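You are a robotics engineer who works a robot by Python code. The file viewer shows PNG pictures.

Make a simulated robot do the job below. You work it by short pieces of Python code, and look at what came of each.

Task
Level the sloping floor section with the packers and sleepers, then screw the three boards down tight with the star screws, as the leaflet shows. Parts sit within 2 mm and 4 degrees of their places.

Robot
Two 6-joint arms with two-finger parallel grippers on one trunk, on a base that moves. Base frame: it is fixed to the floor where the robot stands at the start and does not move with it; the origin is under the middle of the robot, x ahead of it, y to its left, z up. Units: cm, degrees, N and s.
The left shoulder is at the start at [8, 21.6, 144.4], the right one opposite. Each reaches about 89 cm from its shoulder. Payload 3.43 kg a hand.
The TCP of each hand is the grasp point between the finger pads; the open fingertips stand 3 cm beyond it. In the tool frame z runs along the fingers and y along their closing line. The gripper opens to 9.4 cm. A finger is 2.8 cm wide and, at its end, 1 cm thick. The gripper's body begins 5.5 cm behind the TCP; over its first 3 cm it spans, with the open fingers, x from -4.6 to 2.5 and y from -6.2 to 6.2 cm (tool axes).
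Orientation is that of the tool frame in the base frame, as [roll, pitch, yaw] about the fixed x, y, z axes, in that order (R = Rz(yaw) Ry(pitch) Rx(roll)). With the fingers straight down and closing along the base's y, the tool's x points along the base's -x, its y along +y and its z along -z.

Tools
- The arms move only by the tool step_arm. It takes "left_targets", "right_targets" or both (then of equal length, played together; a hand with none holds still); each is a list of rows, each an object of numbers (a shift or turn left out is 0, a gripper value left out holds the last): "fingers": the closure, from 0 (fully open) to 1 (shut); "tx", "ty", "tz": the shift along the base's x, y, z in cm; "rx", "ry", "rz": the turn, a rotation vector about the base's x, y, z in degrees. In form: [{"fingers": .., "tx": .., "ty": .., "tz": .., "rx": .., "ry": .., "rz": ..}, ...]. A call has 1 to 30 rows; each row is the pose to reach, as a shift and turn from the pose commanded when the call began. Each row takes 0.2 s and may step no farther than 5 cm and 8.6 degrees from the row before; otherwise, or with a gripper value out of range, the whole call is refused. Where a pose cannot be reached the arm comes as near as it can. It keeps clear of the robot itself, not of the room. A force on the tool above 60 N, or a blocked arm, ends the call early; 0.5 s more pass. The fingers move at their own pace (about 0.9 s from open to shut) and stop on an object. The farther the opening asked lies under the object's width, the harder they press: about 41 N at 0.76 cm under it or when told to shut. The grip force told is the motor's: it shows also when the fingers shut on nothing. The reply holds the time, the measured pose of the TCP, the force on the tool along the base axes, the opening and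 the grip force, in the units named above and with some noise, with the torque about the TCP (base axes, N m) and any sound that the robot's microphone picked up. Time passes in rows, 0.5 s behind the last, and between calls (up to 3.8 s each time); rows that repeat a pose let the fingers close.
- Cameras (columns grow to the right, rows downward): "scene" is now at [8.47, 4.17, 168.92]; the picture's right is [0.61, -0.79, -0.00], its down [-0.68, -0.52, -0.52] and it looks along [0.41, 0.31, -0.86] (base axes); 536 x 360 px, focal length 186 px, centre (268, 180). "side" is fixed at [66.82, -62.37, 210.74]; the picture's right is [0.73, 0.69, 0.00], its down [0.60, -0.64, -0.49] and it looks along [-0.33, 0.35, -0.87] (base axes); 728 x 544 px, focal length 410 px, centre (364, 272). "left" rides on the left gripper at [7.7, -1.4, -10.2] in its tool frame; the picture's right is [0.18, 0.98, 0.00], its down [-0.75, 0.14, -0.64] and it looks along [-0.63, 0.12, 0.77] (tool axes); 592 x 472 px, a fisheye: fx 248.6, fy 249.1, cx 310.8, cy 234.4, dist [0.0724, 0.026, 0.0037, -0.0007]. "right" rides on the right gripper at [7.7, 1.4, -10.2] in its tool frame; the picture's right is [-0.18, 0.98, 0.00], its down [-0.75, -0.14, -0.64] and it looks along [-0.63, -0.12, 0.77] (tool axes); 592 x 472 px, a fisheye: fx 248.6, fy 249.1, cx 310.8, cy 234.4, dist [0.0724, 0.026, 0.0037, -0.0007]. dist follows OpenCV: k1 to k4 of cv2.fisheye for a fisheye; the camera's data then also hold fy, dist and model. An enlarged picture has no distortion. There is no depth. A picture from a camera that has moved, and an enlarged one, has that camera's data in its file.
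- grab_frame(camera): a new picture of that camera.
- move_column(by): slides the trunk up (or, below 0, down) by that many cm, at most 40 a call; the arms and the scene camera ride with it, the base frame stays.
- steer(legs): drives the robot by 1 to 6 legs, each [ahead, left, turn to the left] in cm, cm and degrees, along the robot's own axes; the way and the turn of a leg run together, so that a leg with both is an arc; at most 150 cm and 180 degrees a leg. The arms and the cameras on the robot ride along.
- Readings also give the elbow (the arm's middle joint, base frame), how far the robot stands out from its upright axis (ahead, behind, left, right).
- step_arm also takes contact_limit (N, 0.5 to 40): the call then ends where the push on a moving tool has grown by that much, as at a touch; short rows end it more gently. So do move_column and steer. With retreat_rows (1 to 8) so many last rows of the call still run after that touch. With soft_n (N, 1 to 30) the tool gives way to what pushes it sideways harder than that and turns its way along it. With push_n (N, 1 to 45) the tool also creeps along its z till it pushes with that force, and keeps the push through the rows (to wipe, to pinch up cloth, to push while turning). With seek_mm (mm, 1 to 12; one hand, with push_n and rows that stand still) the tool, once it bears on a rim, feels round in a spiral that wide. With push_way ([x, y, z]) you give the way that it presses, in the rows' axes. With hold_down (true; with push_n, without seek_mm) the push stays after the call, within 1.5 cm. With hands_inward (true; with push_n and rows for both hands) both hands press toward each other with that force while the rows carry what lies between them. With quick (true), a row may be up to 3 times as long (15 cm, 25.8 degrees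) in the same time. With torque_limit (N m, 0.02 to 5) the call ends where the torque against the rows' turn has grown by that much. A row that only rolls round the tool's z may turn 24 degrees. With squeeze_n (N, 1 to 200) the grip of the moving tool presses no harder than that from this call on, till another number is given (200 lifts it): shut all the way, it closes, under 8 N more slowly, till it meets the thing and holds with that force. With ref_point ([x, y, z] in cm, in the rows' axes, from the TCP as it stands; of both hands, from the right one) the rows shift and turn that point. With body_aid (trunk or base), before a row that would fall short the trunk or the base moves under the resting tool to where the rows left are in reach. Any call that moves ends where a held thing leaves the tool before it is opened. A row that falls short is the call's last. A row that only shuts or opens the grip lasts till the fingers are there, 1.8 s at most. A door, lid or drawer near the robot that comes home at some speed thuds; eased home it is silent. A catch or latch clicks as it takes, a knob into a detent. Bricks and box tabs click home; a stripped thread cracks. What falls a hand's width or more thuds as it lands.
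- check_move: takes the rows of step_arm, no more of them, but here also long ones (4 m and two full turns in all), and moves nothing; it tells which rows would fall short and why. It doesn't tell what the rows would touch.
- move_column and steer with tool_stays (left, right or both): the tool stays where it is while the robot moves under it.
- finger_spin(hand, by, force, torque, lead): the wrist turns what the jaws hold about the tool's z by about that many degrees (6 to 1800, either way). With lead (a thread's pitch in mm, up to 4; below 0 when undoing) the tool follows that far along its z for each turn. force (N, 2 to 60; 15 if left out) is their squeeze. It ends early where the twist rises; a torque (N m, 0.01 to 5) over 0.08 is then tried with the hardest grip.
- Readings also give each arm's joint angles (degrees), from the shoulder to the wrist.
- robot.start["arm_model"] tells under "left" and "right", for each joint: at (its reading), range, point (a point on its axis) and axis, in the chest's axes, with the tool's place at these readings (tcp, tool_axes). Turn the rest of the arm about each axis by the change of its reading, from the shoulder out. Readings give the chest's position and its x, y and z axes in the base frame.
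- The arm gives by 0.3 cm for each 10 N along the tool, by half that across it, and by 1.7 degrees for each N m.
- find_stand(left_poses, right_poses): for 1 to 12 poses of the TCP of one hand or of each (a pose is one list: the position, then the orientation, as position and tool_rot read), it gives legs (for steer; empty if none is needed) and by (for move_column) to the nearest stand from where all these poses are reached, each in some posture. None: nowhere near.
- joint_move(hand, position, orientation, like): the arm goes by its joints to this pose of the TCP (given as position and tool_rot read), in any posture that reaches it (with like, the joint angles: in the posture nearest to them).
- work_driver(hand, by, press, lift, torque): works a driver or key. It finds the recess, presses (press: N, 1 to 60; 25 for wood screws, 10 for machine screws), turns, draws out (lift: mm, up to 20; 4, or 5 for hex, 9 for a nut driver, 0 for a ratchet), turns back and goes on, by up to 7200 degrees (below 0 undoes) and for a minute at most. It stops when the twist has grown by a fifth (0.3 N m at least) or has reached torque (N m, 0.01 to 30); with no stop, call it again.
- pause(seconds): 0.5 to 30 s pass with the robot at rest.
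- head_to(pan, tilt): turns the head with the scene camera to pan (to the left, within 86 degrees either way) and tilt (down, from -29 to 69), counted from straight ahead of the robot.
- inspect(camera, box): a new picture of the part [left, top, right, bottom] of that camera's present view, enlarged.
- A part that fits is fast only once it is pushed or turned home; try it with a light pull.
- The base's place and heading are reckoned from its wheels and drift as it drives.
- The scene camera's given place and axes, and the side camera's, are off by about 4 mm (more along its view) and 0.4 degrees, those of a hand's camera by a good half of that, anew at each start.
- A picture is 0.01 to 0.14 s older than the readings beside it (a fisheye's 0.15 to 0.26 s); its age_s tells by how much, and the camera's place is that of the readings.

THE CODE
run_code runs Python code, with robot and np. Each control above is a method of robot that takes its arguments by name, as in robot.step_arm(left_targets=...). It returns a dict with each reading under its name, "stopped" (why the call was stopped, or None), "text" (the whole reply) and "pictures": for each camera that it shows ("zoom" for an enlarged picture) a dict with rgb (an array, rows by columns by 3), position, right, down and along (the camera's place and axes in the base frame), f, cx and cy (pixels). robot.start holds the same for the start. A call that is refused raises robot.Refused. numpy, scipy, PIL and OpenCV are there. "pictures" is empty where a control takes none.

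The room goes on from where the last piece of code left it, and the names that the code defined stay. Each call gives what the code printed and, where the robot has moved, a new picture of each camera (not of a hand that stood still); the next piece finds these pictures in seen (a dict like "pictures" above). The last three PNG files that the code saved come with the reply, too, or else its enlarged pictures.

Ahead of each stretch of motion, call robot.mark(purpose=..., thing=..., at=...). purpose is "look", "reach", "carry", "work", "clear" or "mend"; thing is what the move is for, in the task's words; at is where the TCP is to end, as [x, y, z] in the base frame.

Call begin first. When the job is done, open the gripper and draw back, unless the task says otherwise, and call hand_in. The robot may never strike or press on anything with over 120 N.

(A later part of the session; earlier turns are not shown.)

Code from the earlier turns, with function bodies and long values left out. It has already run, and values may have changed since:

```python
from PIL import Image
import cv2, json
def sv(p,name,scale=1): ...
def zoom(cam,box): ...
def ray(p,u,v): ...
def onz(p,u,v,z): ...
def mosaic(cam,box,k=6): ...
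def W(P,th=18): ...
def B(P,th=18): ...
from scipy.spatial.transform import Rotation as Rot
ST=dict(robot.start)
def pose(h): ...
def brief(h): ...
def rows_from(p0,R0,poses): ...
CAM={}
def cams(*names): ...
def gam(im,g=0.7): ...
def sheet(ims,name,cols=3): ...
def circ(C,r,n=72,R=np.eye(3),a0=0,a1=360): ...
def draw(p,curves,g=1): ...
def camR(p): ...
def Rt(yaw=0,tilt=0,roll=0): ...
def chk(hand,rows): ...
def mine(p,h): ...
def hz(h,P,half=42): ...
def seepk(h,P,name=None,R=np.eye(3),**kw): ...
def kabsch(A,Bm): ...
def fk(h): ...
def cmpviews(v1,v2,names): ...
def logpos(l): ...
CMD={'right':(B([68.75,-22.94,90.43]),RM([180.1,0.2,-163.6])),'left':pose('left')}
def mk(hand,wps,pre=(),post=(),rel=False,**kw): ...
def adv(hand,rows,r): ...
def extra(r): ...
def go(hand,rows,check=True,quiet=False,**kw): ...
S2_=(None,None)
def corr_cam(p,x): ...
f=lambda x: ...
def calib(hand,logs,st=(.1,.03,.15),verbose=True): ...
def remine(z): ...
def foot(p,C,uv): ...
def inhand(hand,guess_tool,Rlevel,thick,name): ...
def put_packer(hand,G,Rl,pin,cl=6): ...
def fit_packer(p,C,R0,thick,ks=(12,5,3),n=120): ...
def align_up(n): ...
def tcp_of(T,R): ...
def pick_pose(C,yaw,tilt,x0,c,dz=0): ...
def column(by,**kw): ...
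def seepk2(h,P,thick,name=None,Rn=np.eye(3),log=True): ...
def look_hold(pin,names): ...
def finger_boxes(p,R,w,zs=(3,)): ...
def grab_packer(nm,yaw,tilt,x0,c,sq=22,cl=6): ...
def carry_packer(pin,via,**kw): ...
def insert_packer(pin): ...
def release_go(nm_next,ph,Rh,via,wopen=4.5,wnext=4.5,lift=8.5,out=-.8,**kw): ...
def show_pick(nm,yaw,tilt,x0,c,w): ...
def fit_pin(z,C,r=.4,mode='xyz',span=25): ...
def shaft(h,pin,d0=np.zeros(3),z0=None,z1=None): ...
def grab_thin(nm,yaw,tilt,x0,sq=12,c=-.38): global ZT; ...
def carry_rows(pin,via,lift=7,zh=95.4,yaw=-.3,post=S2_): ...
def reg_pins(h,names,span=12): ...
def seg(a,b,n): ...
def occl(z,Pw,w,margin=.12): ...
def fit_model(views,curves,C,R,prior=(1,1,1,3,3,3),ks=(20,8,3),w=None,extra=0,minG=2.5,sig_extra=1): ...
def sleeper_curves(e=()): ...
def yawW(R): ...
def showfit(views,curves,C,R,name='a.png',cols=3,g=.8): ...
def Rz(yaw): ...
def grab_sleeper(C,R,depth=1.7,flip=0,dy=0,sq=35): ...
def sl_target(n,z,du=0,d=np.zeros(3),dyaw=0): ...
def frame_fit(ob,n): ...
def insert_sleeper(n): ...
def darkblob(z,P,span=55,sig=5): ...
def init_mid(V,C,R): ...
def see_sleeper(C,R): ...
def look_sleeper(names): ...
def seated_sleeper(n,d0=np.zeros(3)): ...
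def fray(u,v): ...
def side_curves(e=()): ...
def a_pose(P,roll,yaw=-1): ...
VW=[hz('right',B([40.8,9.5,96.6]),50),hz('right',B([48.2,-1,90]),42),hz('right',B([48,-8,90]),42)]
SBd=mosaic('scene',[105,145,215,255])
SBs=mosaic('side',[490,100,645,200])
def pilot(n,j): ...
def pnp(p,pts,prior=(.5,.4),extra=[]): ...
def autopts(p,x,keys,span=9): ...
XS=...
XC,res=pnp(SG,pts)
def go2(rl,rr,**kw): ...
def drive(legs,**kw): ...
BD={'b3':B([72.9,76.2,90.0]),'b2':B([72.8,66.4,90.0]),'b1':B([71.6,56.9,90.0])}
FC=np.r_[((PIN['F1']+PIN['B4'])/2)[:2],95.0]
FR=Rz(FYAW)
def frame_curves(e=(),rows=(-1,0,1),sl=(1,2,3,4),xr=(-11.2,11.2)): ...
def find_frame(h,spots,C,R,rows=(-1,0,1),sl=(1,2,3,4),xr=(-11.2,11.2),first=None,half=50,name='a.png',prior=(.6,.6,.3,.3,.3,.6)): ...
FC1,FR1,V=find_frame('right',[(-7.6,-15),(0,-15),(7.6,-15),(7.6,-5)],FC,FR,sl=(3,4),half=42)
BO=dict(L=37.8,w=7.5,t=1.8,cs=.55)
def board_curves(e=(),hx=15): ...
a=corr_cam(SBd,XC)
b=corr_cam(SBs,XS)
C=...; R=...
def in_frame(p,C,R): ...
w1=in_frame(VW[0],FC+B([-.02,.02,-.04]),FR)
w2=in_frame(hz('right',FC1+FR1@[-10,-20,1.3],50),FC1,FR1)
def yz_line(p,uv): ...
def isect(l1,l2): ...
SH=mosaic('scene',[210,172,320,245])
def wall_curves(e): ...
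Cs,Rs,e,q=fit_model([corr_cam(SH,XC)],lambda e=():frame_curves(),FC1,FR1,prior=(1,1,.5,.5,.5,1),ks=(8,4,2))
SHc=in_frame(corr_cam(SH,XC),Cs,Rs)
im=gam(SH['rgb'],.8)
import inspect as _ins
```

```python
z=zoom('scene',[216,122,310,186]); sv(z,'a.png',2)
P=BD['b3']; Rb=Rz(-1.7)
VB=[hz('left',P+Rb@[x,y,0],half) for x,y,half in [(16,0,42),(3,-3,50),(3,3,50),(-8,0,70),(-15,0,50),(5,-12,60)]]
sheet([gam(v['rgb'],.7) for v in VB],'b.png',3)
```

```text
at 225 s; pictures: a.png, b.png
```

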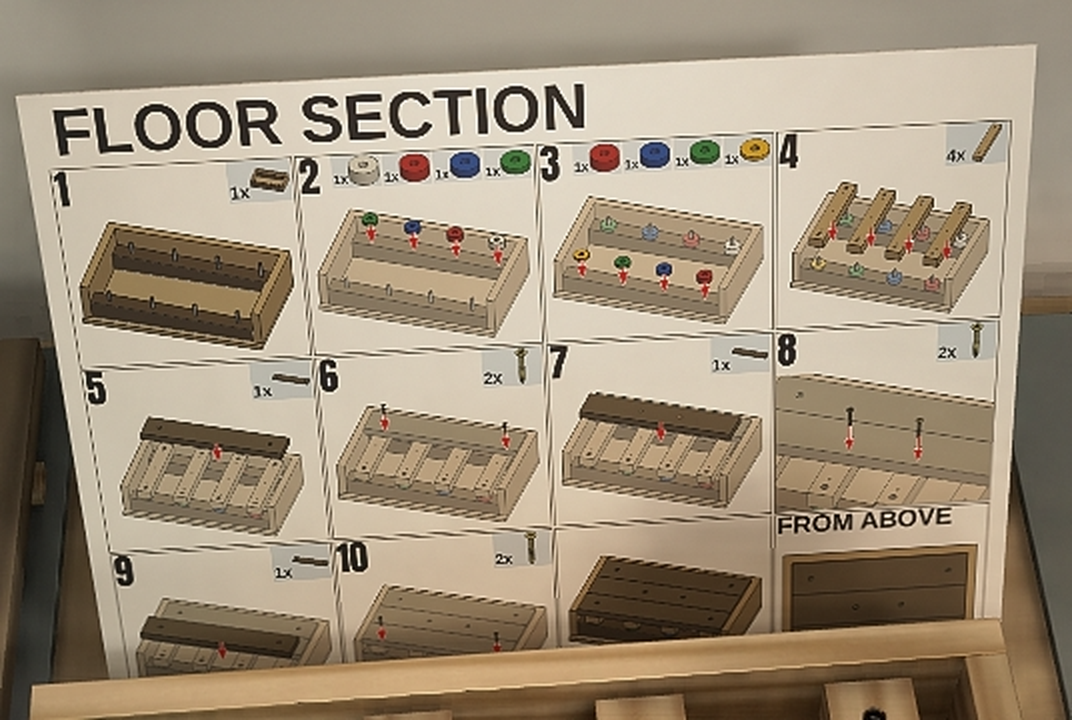

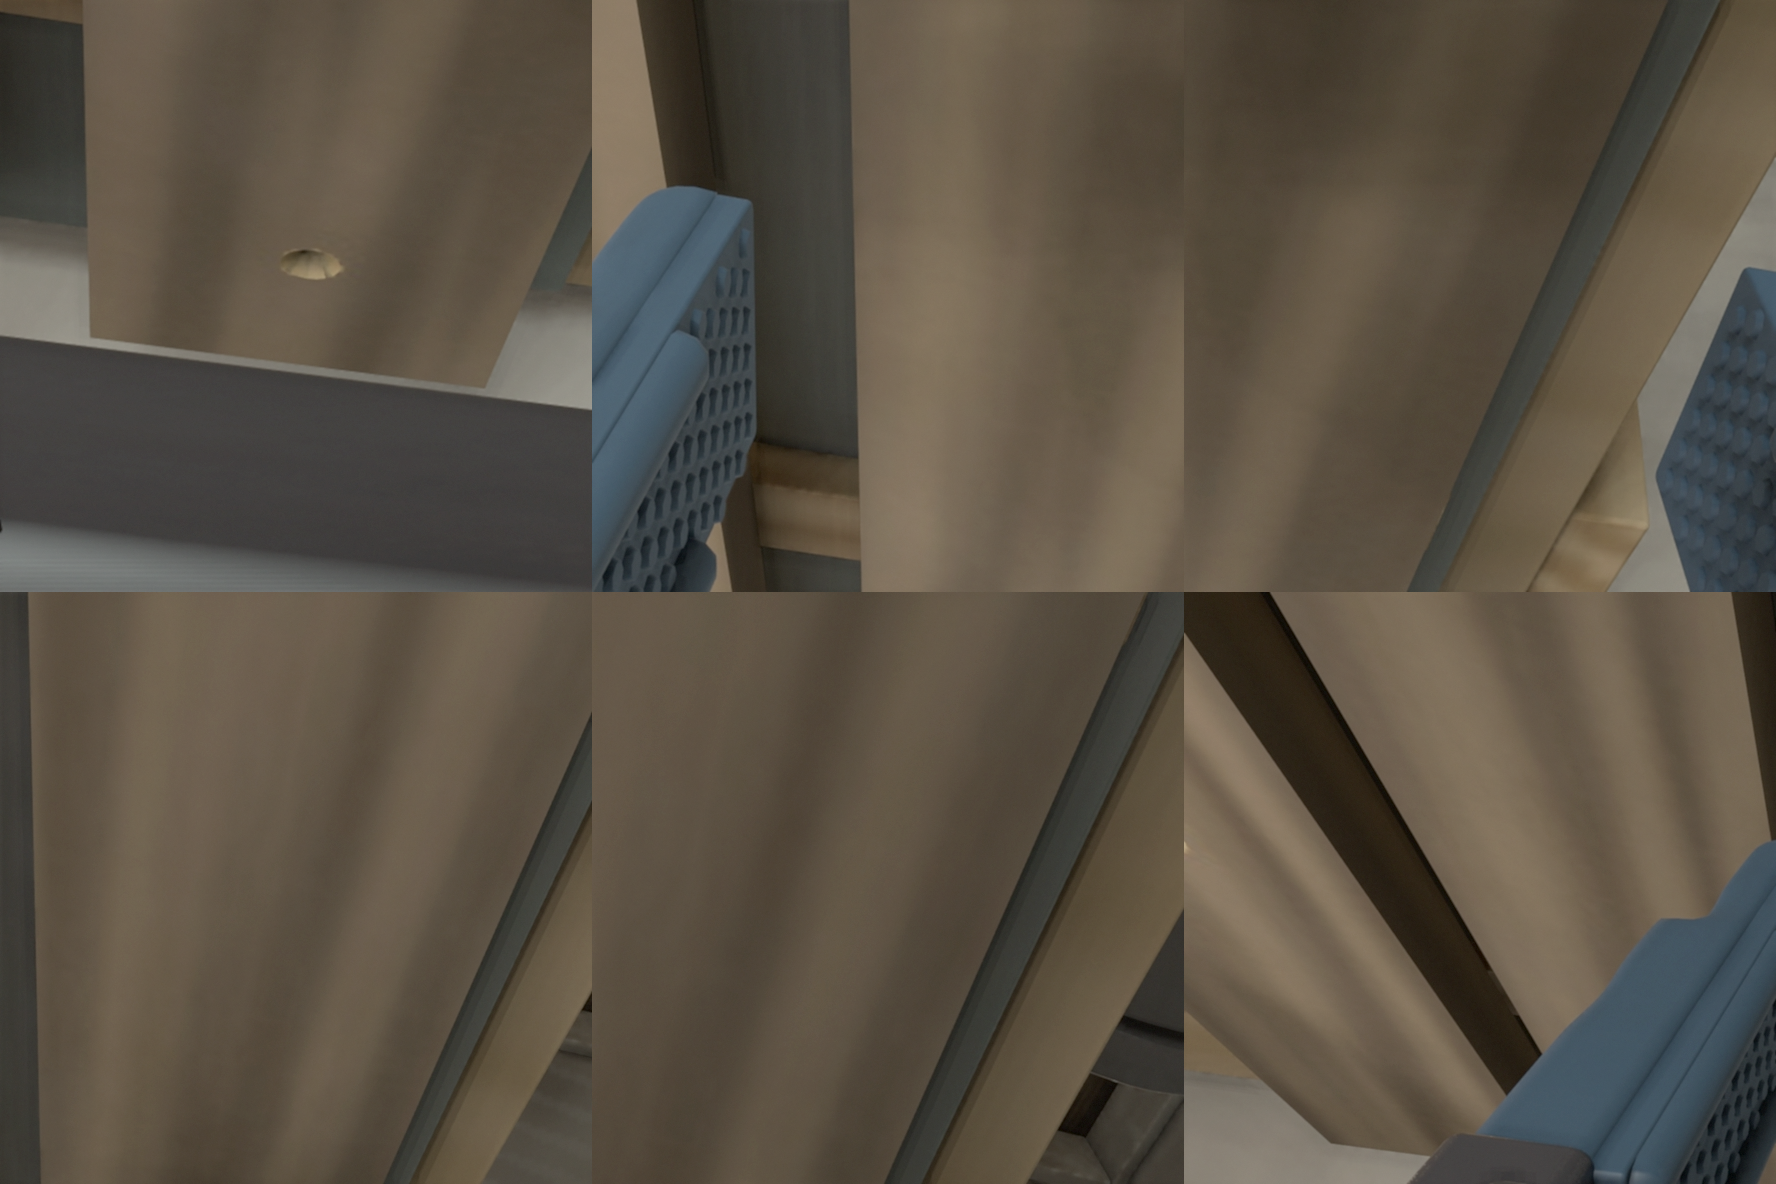

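```python
BO['L']=38.0; BO['w']=7.57
z=VB[0]
print('hole',W(onz(z,311,263,90)),'corners',W(onz(z,90,337,90)),W(onz(z,485,388,90)))
z=VB[1]; print('right edge',W(onz(z,850-592,10,90)),W(onz(z,862-592,580,90)))
z=VB[2]; print('left edge',W(onz(z,1665-1184,5,90)),W(onz(z,1410-1184,588,90)))
z=VB[3]; print(W(onz(z,28,10,90)),W(onz(z,41,580,90)),W(onz(z,590,720-592,90)),W(onz(z,388,588,90)))
C,R,e,q=fit_model(VB[:4],lambda e=():board_curves(e,15),BD['b3'],Rb,prior=(1,1,.5,.5,.5,2),ks=(25,10,3),w=8.59,extra=3,sig_extra=.05)
print(W(C),yawW(R),np.degrees(W(R[:,2])[:2]),e,q)
showfit(VB[:4],lambda e=e:board_curves(e,15),C,R,'a.png',2)
```

```text
hole [87.96 75.84 90.  ] corners [91.89 71.92 90.  ] [92.19 79.52 90.  ]
right edge [71.24 72.56 90.  ] [82.37 72.22 90.  ]
left edge [70.93 80.13 90.  ] [83.3  79.81 90.  ]
[63.66 72.78 90.  ] [71.9  72.54 90.  ] [63.51 80.39 90.  ] [70.68 80.22 90.  ]
[72.98 76.29 90.02] -1.7332241838879812 [-0.13  0.01] [ 0.    0.   -0.01] (0.1, 280, 284)
at 225 s; pictures: a.png
```

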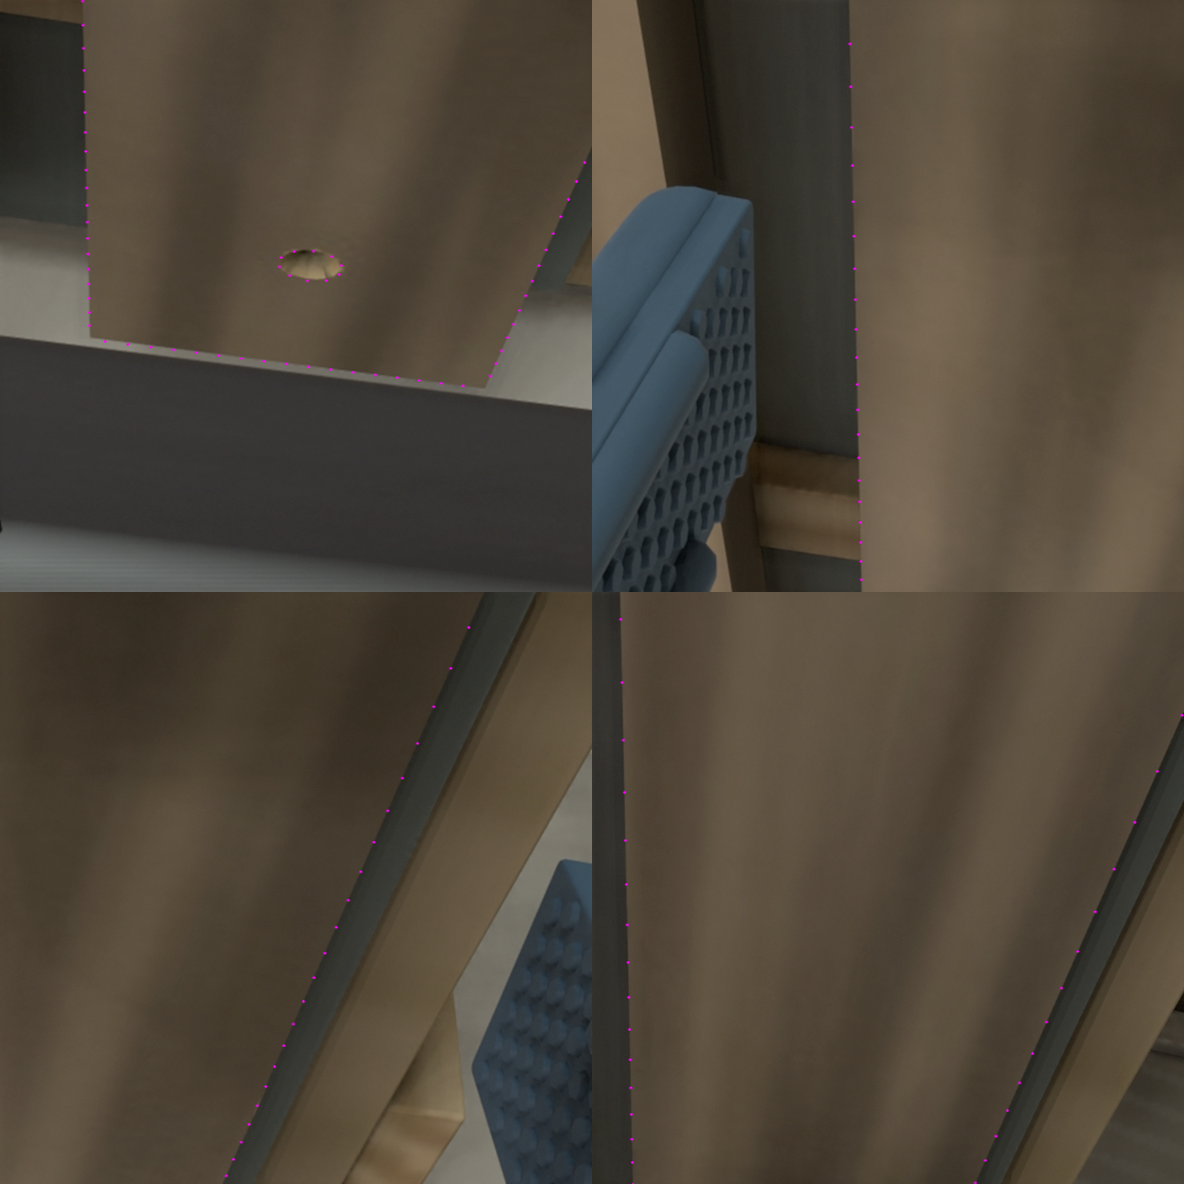

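```python
BD['b3']=C.copy(); BR={'b3':R.copy()}
Rg=Rt(-1.73,16); T=C+Rz(-1.73)@[0.3,0,-2.0]; p=tcp_of(T,Rg); print(W(p))
robot.mark(purpose='reach',thing='back board',at=p.tolist())
p0=CMD['left'][0]
rows=mk('left',[(np.r_[p[:2],p0[2]-2.0],Rg,1),(p,Rg)],v=1.5)
r=go('left',rows,contact_limit=8)
if not r['stopped']:
    r=go('left',[dict(fingers=1.0),dict(),dict()])
```

```text
[72.45 76.31 90.9 ]
Traceback (most recent call last):
  File "code100", line 7, in <module>
    r=go('left',rows,contact_limit=8)
  File "code32", line 18, in go
    if 'every row is in reach' not in t: raise RuntimeError(t)
                                         ^^^^^^^^^^^^^^^^^^^^^
RuntimeError: left hand would fall short: row 5 (row 5: the arm is stretched; short by 0.4 cm and 0.0 degrees; the last pose is in reach with the trunk moved by -15.0 cm; with body_aid the robot looks for a place from which the rows are in reach)
at 225 s; pictures: scene, side
```

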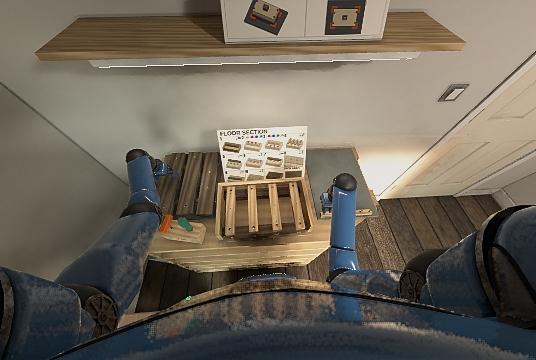

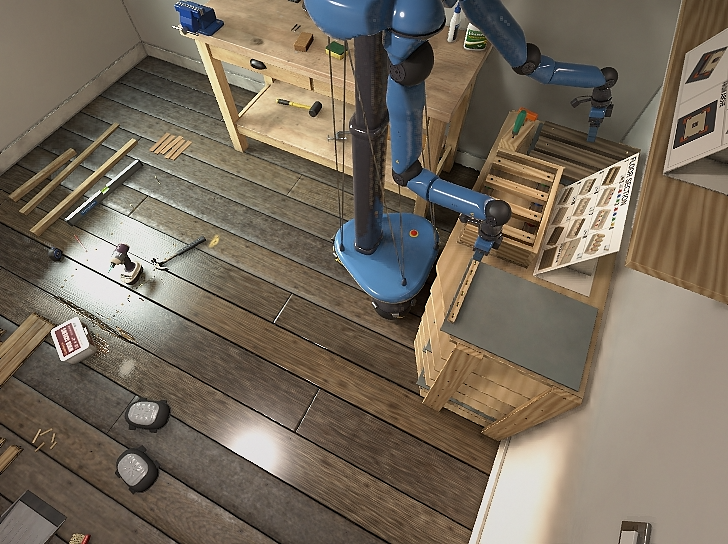

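```python
FCn=B([51.93,29.5,95.0]); FRn=Rz(-0.33)
def hand_for(Cb,yaw,tilt,off=(0.3,0,-2.0)):
    Rg=Rt(yaw,tilt); T=Cb+Rz(yaw)@np.array(off); return tcp_of(T,Rg),Rg
def long_check(h,poses):
    p0,R0=CMD[h]; rows=rows_from(p0,R0,[(p,R,None) for p,R in poses]); return chk(h,rows)
for tilt in(17,18,19,20):
    off=(1.1*np.tan(np.radians(tilt)),0,-2.0)
    ps=[hand_for(BD['b3'],-1.73,tilt,off),hand_for(B([72.98,76.29,97]),-1.73,tilt,off),hand_for(B([71,70,100.5]),8,tilt,off),hand_for(B([69,63,100.5]),20,tilt,off),hand_for(B([63,55,100.5]),45,tilt,off),hand_for(B([59,43,100.5]),70,tilt,off),hand_for(FCn+FRn@[6.1,0,5.3],89.67,tilt,off),hand_for(FCn+FRn@[6.1,0,1.8],89.67,tilt,off),hand_for(FCn+FRn@[7.6,0,3],89.67,tilt,off)]
    print(tilt,long_check('left',ps))
```

```text
17 left hand would fall short: row 2, 3, 4, 5, 6, 7, 8, 9 (row 2: joint 3 at its end (1 is at the shoulder); short by 5.9 cm and 0.0 degrees; another posture of the arm reaches the last pose; with body_aid the robot looks for a place from which the rows are in reach)
18 every row is in reach
19 every row is in reach
20 every row is in reach
at 225 s; pictures: scene, side
```

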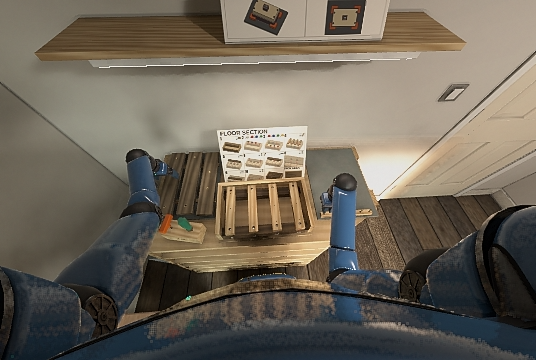

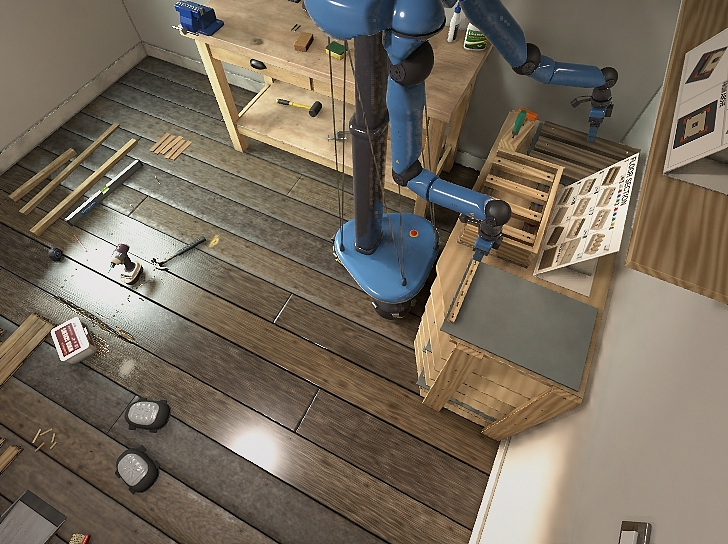

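```python
tilt=19; off=(1.1*np.tan(np.radians(tilt)),0,-2.0)
p,Rg=hand_for(BD['b3'],-1.73,tilt,off); print(W(p))
robot.mark(purpose='reach',thing='back board',at=p.tolist())
p0=CMD['left'][0]
rows=mk('left',[(np.r_[p[:2],p0[2]-2.0],Rg,1),(p,Rg)],v=1.5)
r=go('left',rows,contact_limit=8)
if not r['stopped']:
    r=go('left',[dict(fingers=1.0),dict(),dict()])
```

```text
[72.38 76.31 90.86]
left t 227.7 W [72.5  76.54 90.81] rot [180.0, 18.9, -163.6] F [-0.2, 0.4, 0.4] T [0.0, -0.01, -0.01] w 8.59 gf 0.0 stop None
   err [ 0.12  0.23 -0.05] [0.   0.1  0.13]
left t 228.8 W [72.34 76.36 90.91] rot [180.0, 18.9, -163.7] F [-0.7, 0.2, 1.3] T [0.0, -0.01, 0.01] w 7.46 gf 41.0 stop None
   err [-0.04  0.06  0.05] [0.   0.1  0.03]
at 229 s; pictures: scene, left, side
```

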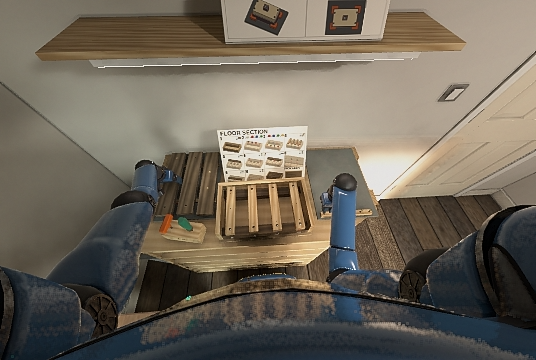

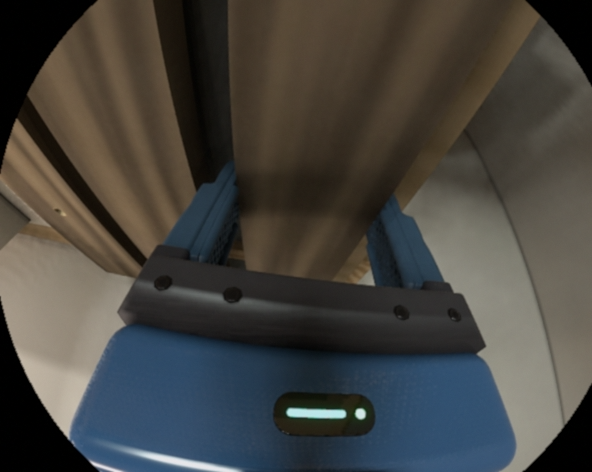

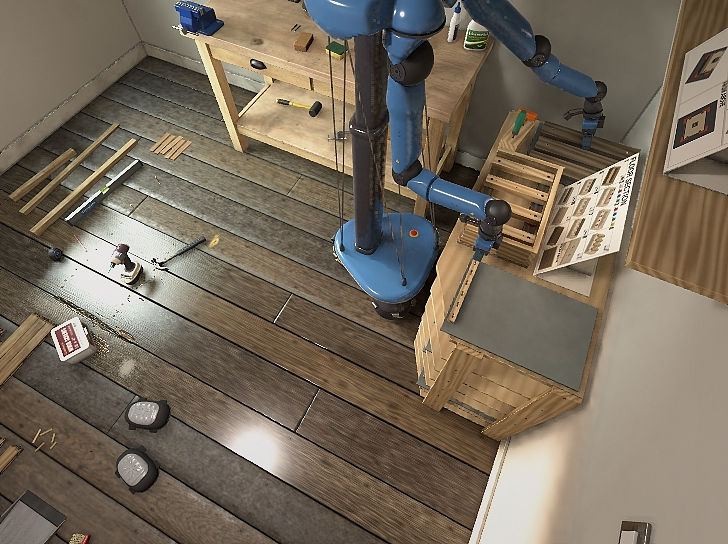

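```python
pp,RR=pose('left'); IN=(RR.T@(BD['b3']-pp),RR.T@BR['b3']); IN[0][1]=0; print(IN)
def hand_from(Cb,Rb,IN):
    R=Rb@IN[1].T; return Cb-R@IN[0],R
def held(h,IN):
    p,R=pose(h); return p+R@IN[0],R@IN[1]
hov=hand_for(FCn+FRn@[6.0,0,4.8],89.67,tilt,off)
robot.mark(purpose='carry',thing='back board',at=hand_for(FCn+FRn@[6.0,0,1.8],89.67,tilt,off)[0].tolist())
wps=[(*hand_for(B([72.6,76.29,97.5]),-1.73,tilt,off),3),(*hand_for(B([71,70,100.8]),8,tilt,off),3),(*hand_for(B([69,63,100.8]),20,tilt,off),4)]
full=wps+[(*hand_for(B([63,55,100.8]),45,tilt,off),5),(*hand_for(B([59,43,100.8]),70,tilt,off),5),(*hov,0)]
rows=mk('left',full,post=S2_,v=3.6,w=6,acc=1.2); print(len(rows))
# clearance of the board's outline along the way
def board_pts(C,R):
    g=np.array([[x,y,zz] for x in np.linspace(-19,19,39) for y in(-3.8,0,3.8) for zz in(0,-1.8)]); return np.array([W(q) for q in g@R.T+C])
def clear_board(rows,IN,h='left'):
    p0,R0=CMD[h]; out=[]
    for w_ in rows:
        p=p0+[w_['tx'],w_['ty'],w_['tz']]; R=Rot.from_rotvec([w_['rx'],w_['ry'],w_['rz']],degrees=True).as_matrix()@R0
        Q=board_pts(p+R@IN[0],R@IN[1])
        g=np.hypot(Q[:,0]-44.1,Q[:,1]-60.9).min()-1.7; t=np.hypot(Q[:,0]-46.1,Q[:,1]-69.9).min()-3.8
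        lf=np.hypot(np.maximum(68+.57*(Q[:,2]-86.5)-Q[:,0],0),np.maximum(Q[:,1]-49.4,0)).min()
        fr=np.sqrt(np.maximum(np.abs(Q[:,0]-53)-13,0)**2+np.maximum(np.abs(Q[:,1]-29.5)-21.2,0)**2+np.maximum(Q[:,2]-96.2,0)**2).min()
        out.append([g,t,lf,fr,93-Q[:,0].max()])
    return np.array(out)
print(clear_board(rows,IN).min(0))
```

```text
(array([-0.32,  0.  ,  1.05]), array([[-0.95, -0.  , -0.32],
       [-0.  ,  1.  ,  0.  ],
       [ 0.32,  0.  , -0.95]]))
24
[4.08 1.52 7.88 1.67 0.9 ]
at 229 s; pictures: none, as the robot has not moved
```

```python
r=go('left',rows)
```

```text
left t 234.4 W [ 57.94  29.09 100.56] rot [-179.9, 19.2, -72.4] F [-0.1, -0.4, -2.7] T [-0.01, -0.01, -0.04] w 7.46 gf 41.0 stop None
   err [ 0.02  0.22 -0.08] [ 0.2 -0.1 -0.1]
at 234 s; pictures: scene, left, side
```

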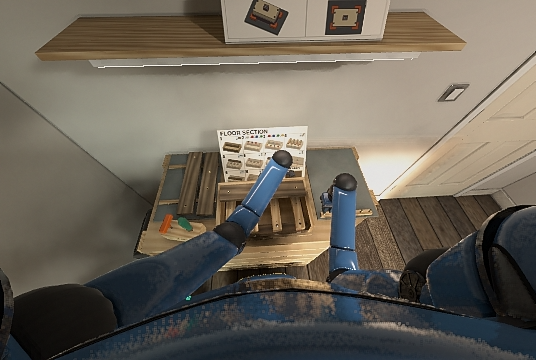

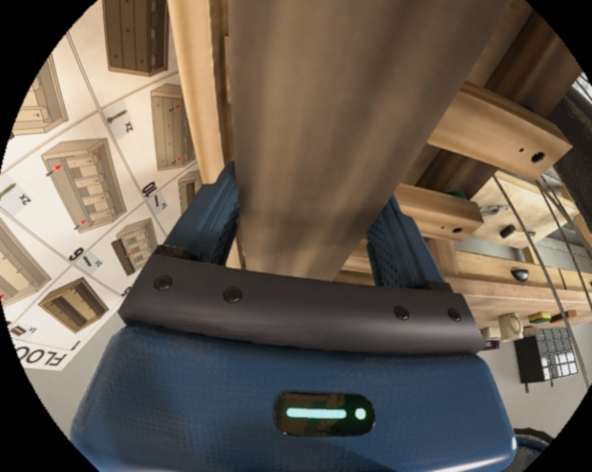

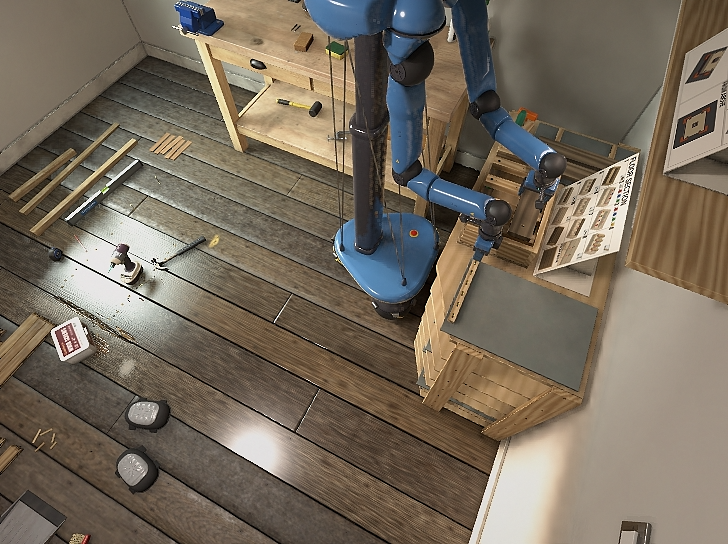

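```python
Cb,Rb=held('left',IN); print(W(Cb),yawW(Rb),np.degrees(W(Rb[:,2])[:2]), FRn.T@(Cb-FCn))
S1=mosaic('scene',[210,170,320,245]); print(S1['rgb'].shape)
S1c=S1
cv2.imwrite('a.png',cv2.resize(gam(S1['rgb'],.8),None,fx=2.6,fy=2.6,interpolation=cv2.INTER_CUBIC)[...,::-1])
VR=[hz('right',FCn+FRn@[x,y,zz],half) for x,y,zz,half in [(2,-19,3,50),(8,-19,3,50),(-5,-15,0,50)]]
VL=[hz('left',FCn+FRn@[x,y,zz],half) for x,y,zz,half in [(-7,-5,0,50),(-7,5,0,45),(-7,15,0,42)]]
sheet([gam(v['rgb'],.8) for v in VR+VL],'b.png',3)
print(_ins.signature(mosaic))
```

```text
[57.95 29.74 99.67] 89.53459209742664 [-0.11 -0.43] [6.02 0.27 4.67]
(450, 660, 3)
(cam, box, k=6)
at 234 s; pictures: a.png, b.png
```

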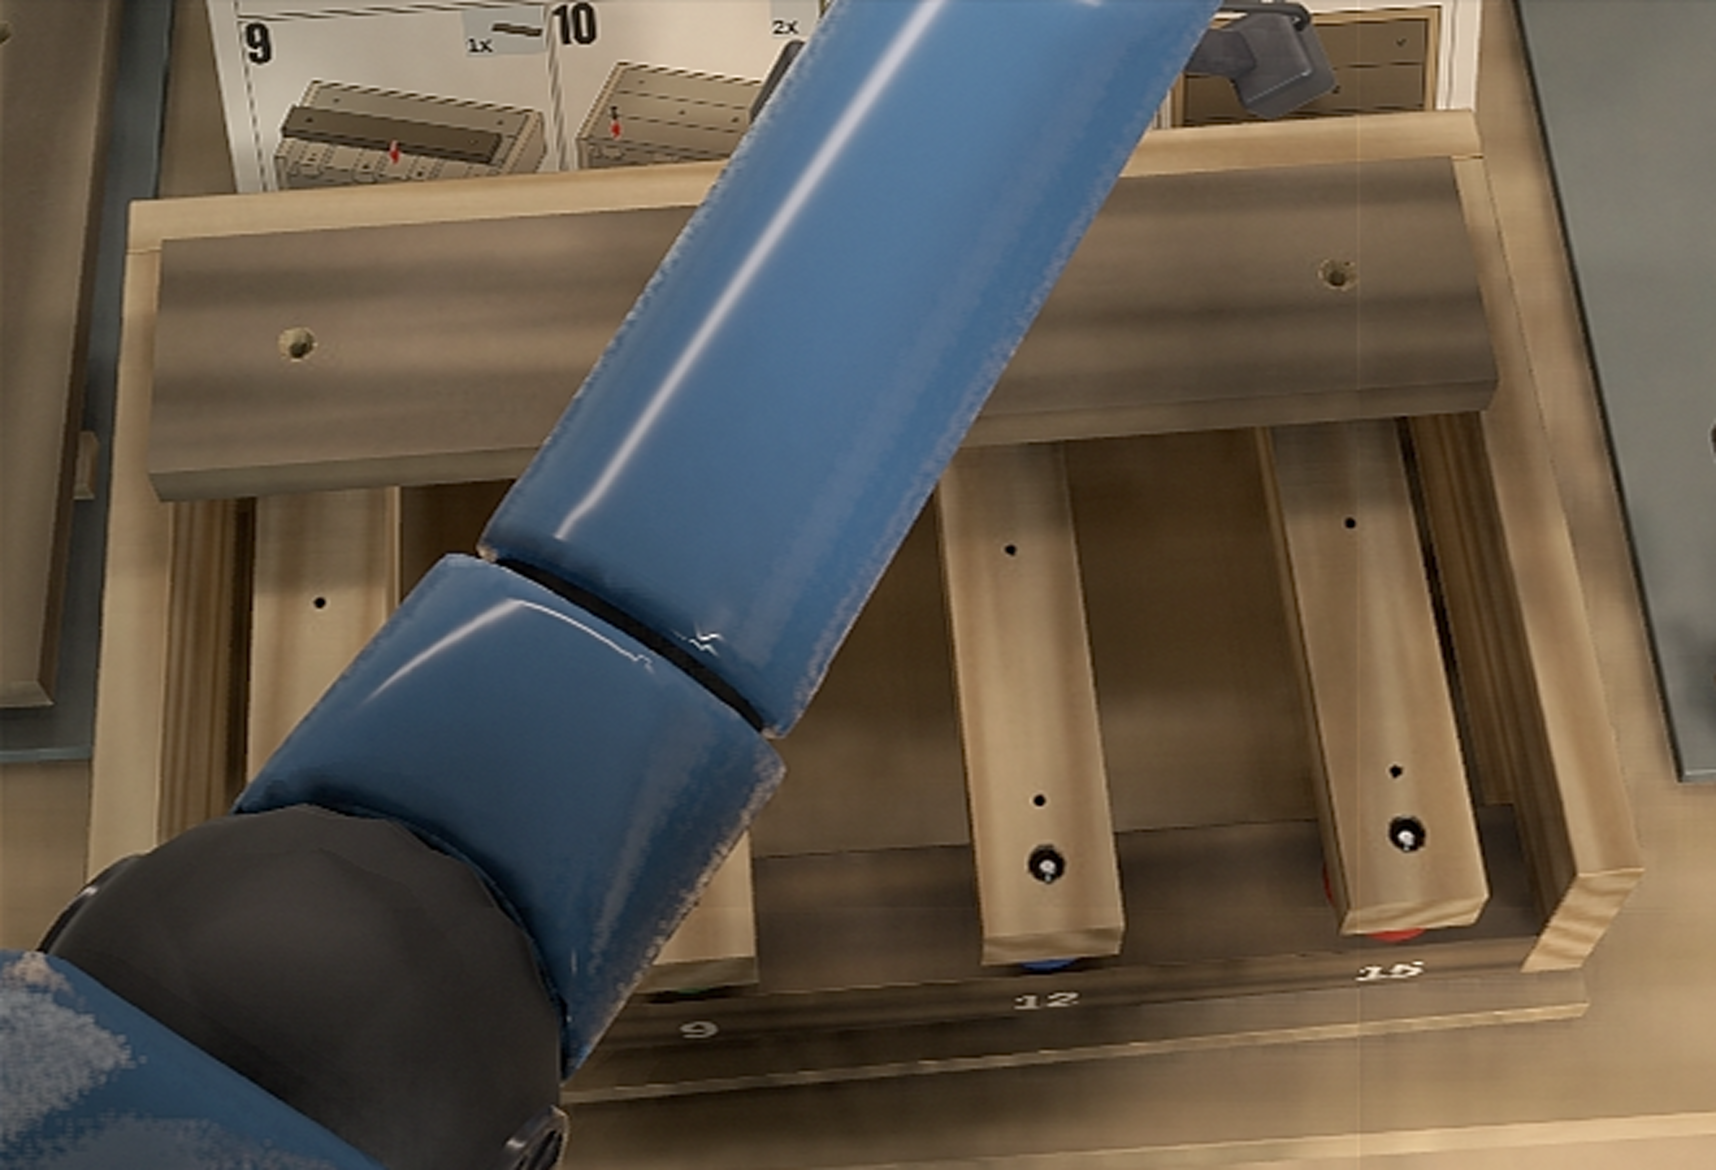

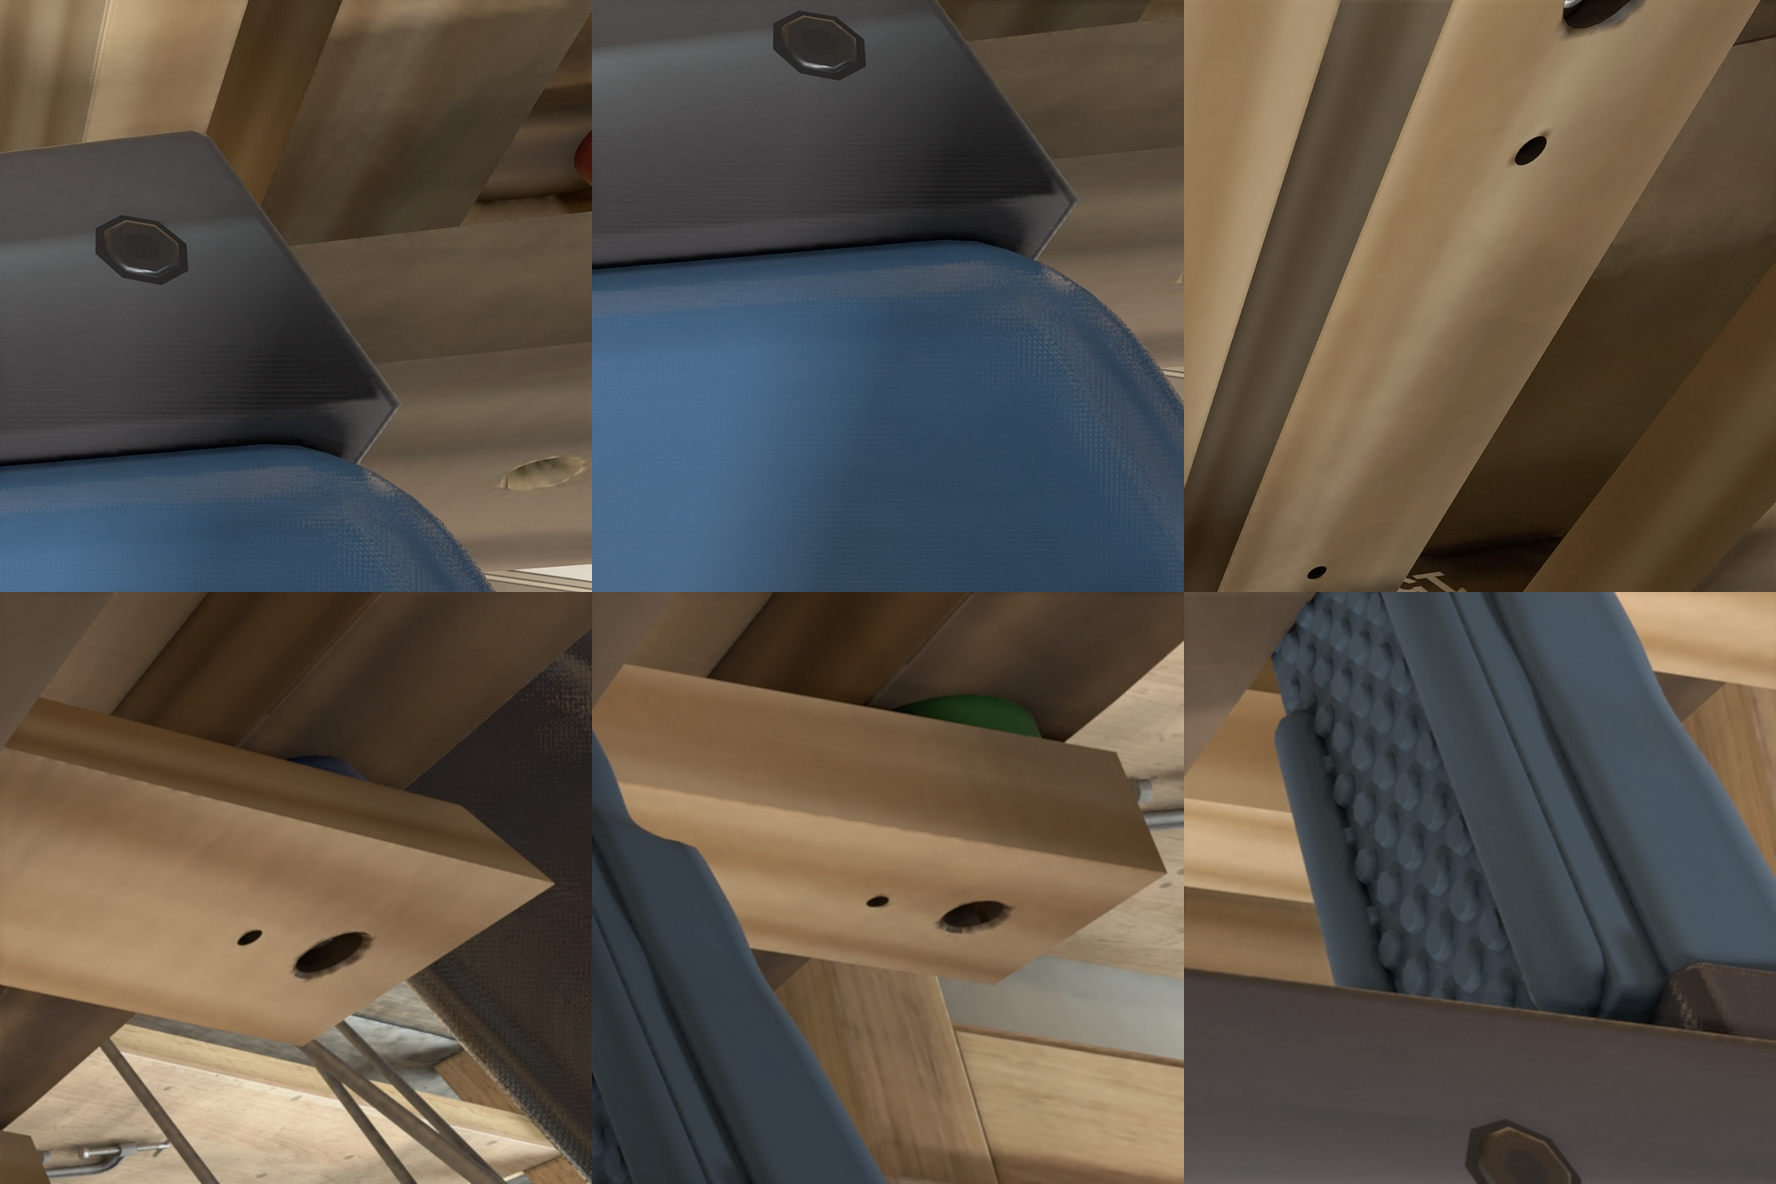

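```python
def up(p,s):
    q=dict(p); q['rgb']=cv2.resize(p['rgb'],None,fx=s,fy=s,interpolation=cv2.INTER_CUBIC); q['f']=p['f']*s; q['cx']=p['cx']*s; q['cy']=p['cy']*s; return q
S1c=corr_cam(S1,XC)
def fcur(e=()):
    cs=[]
    for y,xr,pil in[(15,(-3,3),(0,)),(-5,(-11,3),(0,-1)),(-15,(-11,3),(0,-1))]:
        cs+=[(seg([xr[0],y+s*1.9,0],[xr[1],y+s*1.9,0],60),.5) for s in(-1,1)]+[(circ([7.6*j,y,0],.175,16),1) for j in pil]
    return cs
C,R,e,q=fit_model([S1c],fcur,Cs,Rs,prior=(.6,.6,.02,.02,.02,.6),ks=(6,4,3)); print('frame',W(C),yawW(R),q); Cf,Rf=C,R
def bcur(e=()):
    L=19+(e[0] if len(e) else 0); w=3.785
    return [(seg([a,s*w,0],[b,s*w,0],60),.7) for s in(-1,1) for a,b in((10,18.6),(-18.6,-10))]+[(seg([s*L,-3.5,0],[s*L,3.5,0],50),1) for s in(-1,1)]+[(circ([s*15,0,0],.54,30),.7) for s in(-1,1)]
C,R,e,q=fit_model([S1c],bcur,Cb,Rb,prior=(.6,.6,.3,.3,.5,.6),ks=(8,4,3),extra=1,sig_extra=.02); print('board',W(C),yawW(R),np.degrees(W(R[:,2])[:2]),e,q); Cb2,Rb2=C,R
print('board in frame',Rf.T@(Cb2-Cf),yawW(Rb2)-yawW(Rf))
U=up(S1c,2.6)
Image.fromarray(draw(U,[P[::2]@Rf.T+Cf for P,_ in fcur()]+[P[::2]@Rb2.T+Cb2 for P,_ in bcur()],.8)).save('a.png')
C,R,e,q=fit_model(VL[:2],lambda e=():frame_curves(e,(-1,),(2,3),(-11.2,-2)),FCn,FRn,prior=(.6,.6,.3,.3,.3,.6),w=7.46,ks=(14,6,3)); print('frame by left',W(C),yawW(R),np.degrees(W(R[:,2])[:2]),q,R.T@(Cb-C))
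showfit(VL[:2],lambda e=():frame_curves(e,(-1,),(2,3),(-11.2,-2)),C,R,'b.png')
```

```text
frame [51.92 29.56 95.04] -0.27666160145451774 (0.09, 391, 410)
board [57.74 29.52 99.74] 89.51133297266011 [-0.03 -0.4 ] [0.] (0.17, 322, 351)
board in frame [ 5.81 -0.01  4.72] 89.78799457411463
frame by left [51.84 29.61 95.06] -0.36687959595330094 [ 0.03 -0.07] (0.06, 326, 332) [6.11 0.17 4.62]
at 234 s; pictures: a.png, b.png
```

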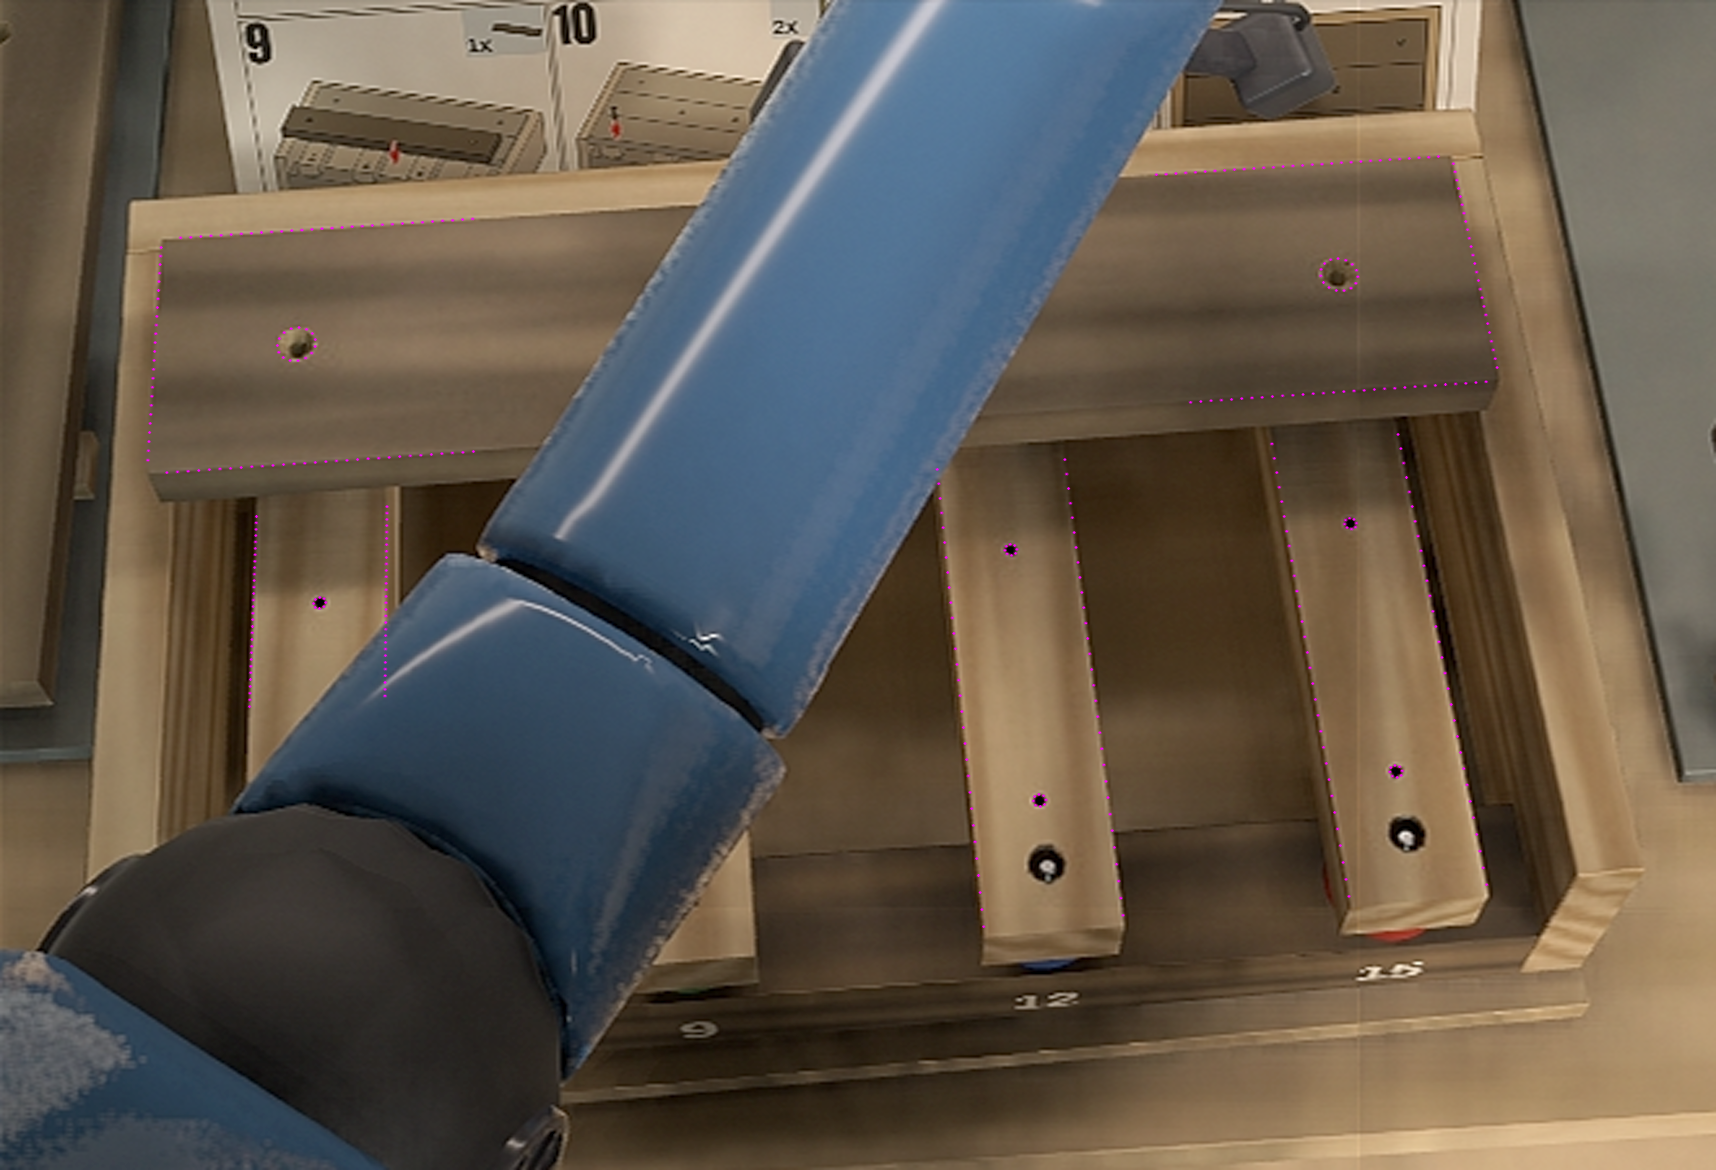

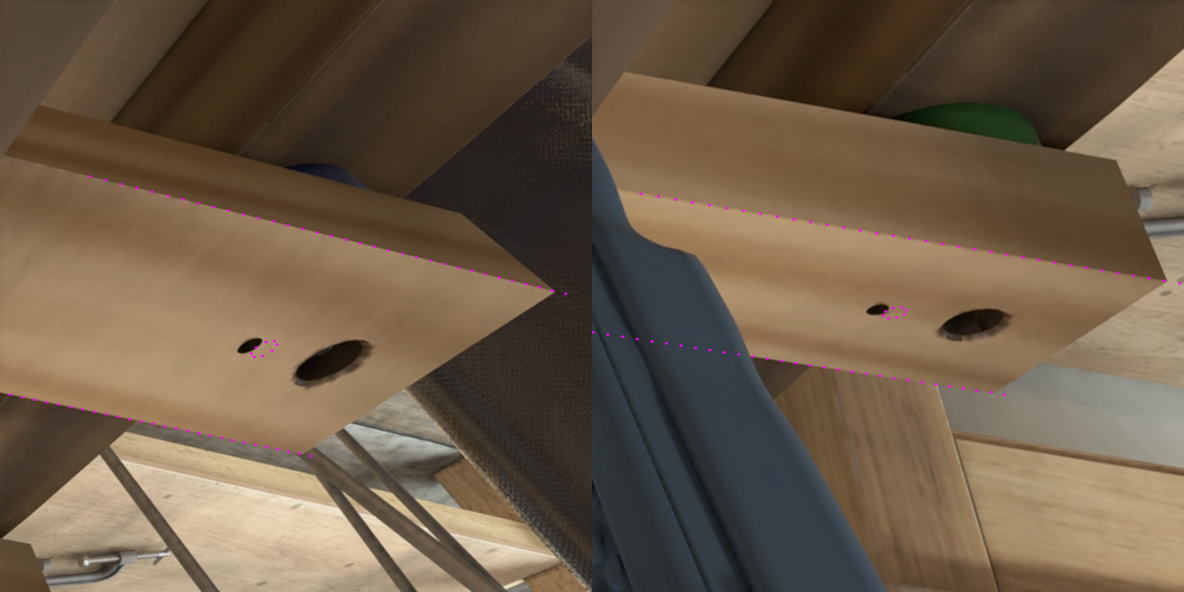

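```python
Uf=in_frame(U,Cf,Rf)
for nm,(u,v) in dict(Lin1=(172,510),Lin2=(157,840),Rin1=(1483,420),Rin2=(1576,872),Rout=(1642,869),Lb=(127,253),Rb=(1481,157),Lo=(131,201),Ro=(1473,111)).items():
    print(nm,onz(Uf,u,v,1.2))
Ub=in_frame(U,Cb2,Rb2)
for u,v in[(160,500),(1487,409),(1100,435)]:
    d=ray(Ub,u,v); t=(3.785-Ub['position'][1])/d[1]; print('bottom',Ub['position']+t*d)
def wcur(e=(0,0,0)):
    return [(seg([-6,19.18+e[0],1.2],[2.5,19.18+e[0],1.2],60),1),(seg([-10.5,-19.18+e[1],1.2],[2.5,-19.18+e[1],1.2],60),1),(seg([-6,21+e[2],1.2],[10,21+e[2],1.2],60),1),(seg([-10.5,-21+e[3],1.2],[10,-21+e[3],1.2],60),1)]
C,R,e,q=fit_model([S1c],wcur,Cf,Rf,prior=(1e-3,)*6,ks=(5,3),extra=4,sig_extra=1); print(e,q)
C,R,e,q=fit_model(VL[:2],lambda e=():frame_curves(e,(-1,),(2,3),(-11.2,-2)),FCn+FRn@[.25,.1,0],FRn,prior=(.6,.6,.3,.3,.3,.6),w=7.46,ks=(8,5,3)); print('frame by left',W(C),yawW(R),np.degrees(W(R[:,2])[:2]),q,R.T@(Cb-C))
```

```text
Lin1 [ 2.73 19.09  1.2 ]
Lin2 [-7.12 19.02  1.2 ]
Rin1 [  2.43 -19.2    1.2 ]
Rin2 [-11.23 -19.09   1.2 ]
Rout [-11.3  -20.89   1.2 ]
Lb [11.49 20.87  1.2 ]
Rb [ 11.48 -20.89   1.2 ]
Lo [13.35 20.86  1.2 ]
Ro [ 13.2  -20.97   1.2 ]
bottom [18.98  3.79 -1.67]
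bottom [-18.95   3.79  -1.74]
bottom [-7.69  3.79 -1.68]
[-0.14  0.06 -0.13  0.03] (0.1, 229, 231)
frame by left [52.17 29.61 95.06] -0.3689804495457856 [ 0.03 -0.08] (0.06, 352, 363) [5.78 0.17 4.62]
at 234 s; pictures: none, as the robot has not moved
```

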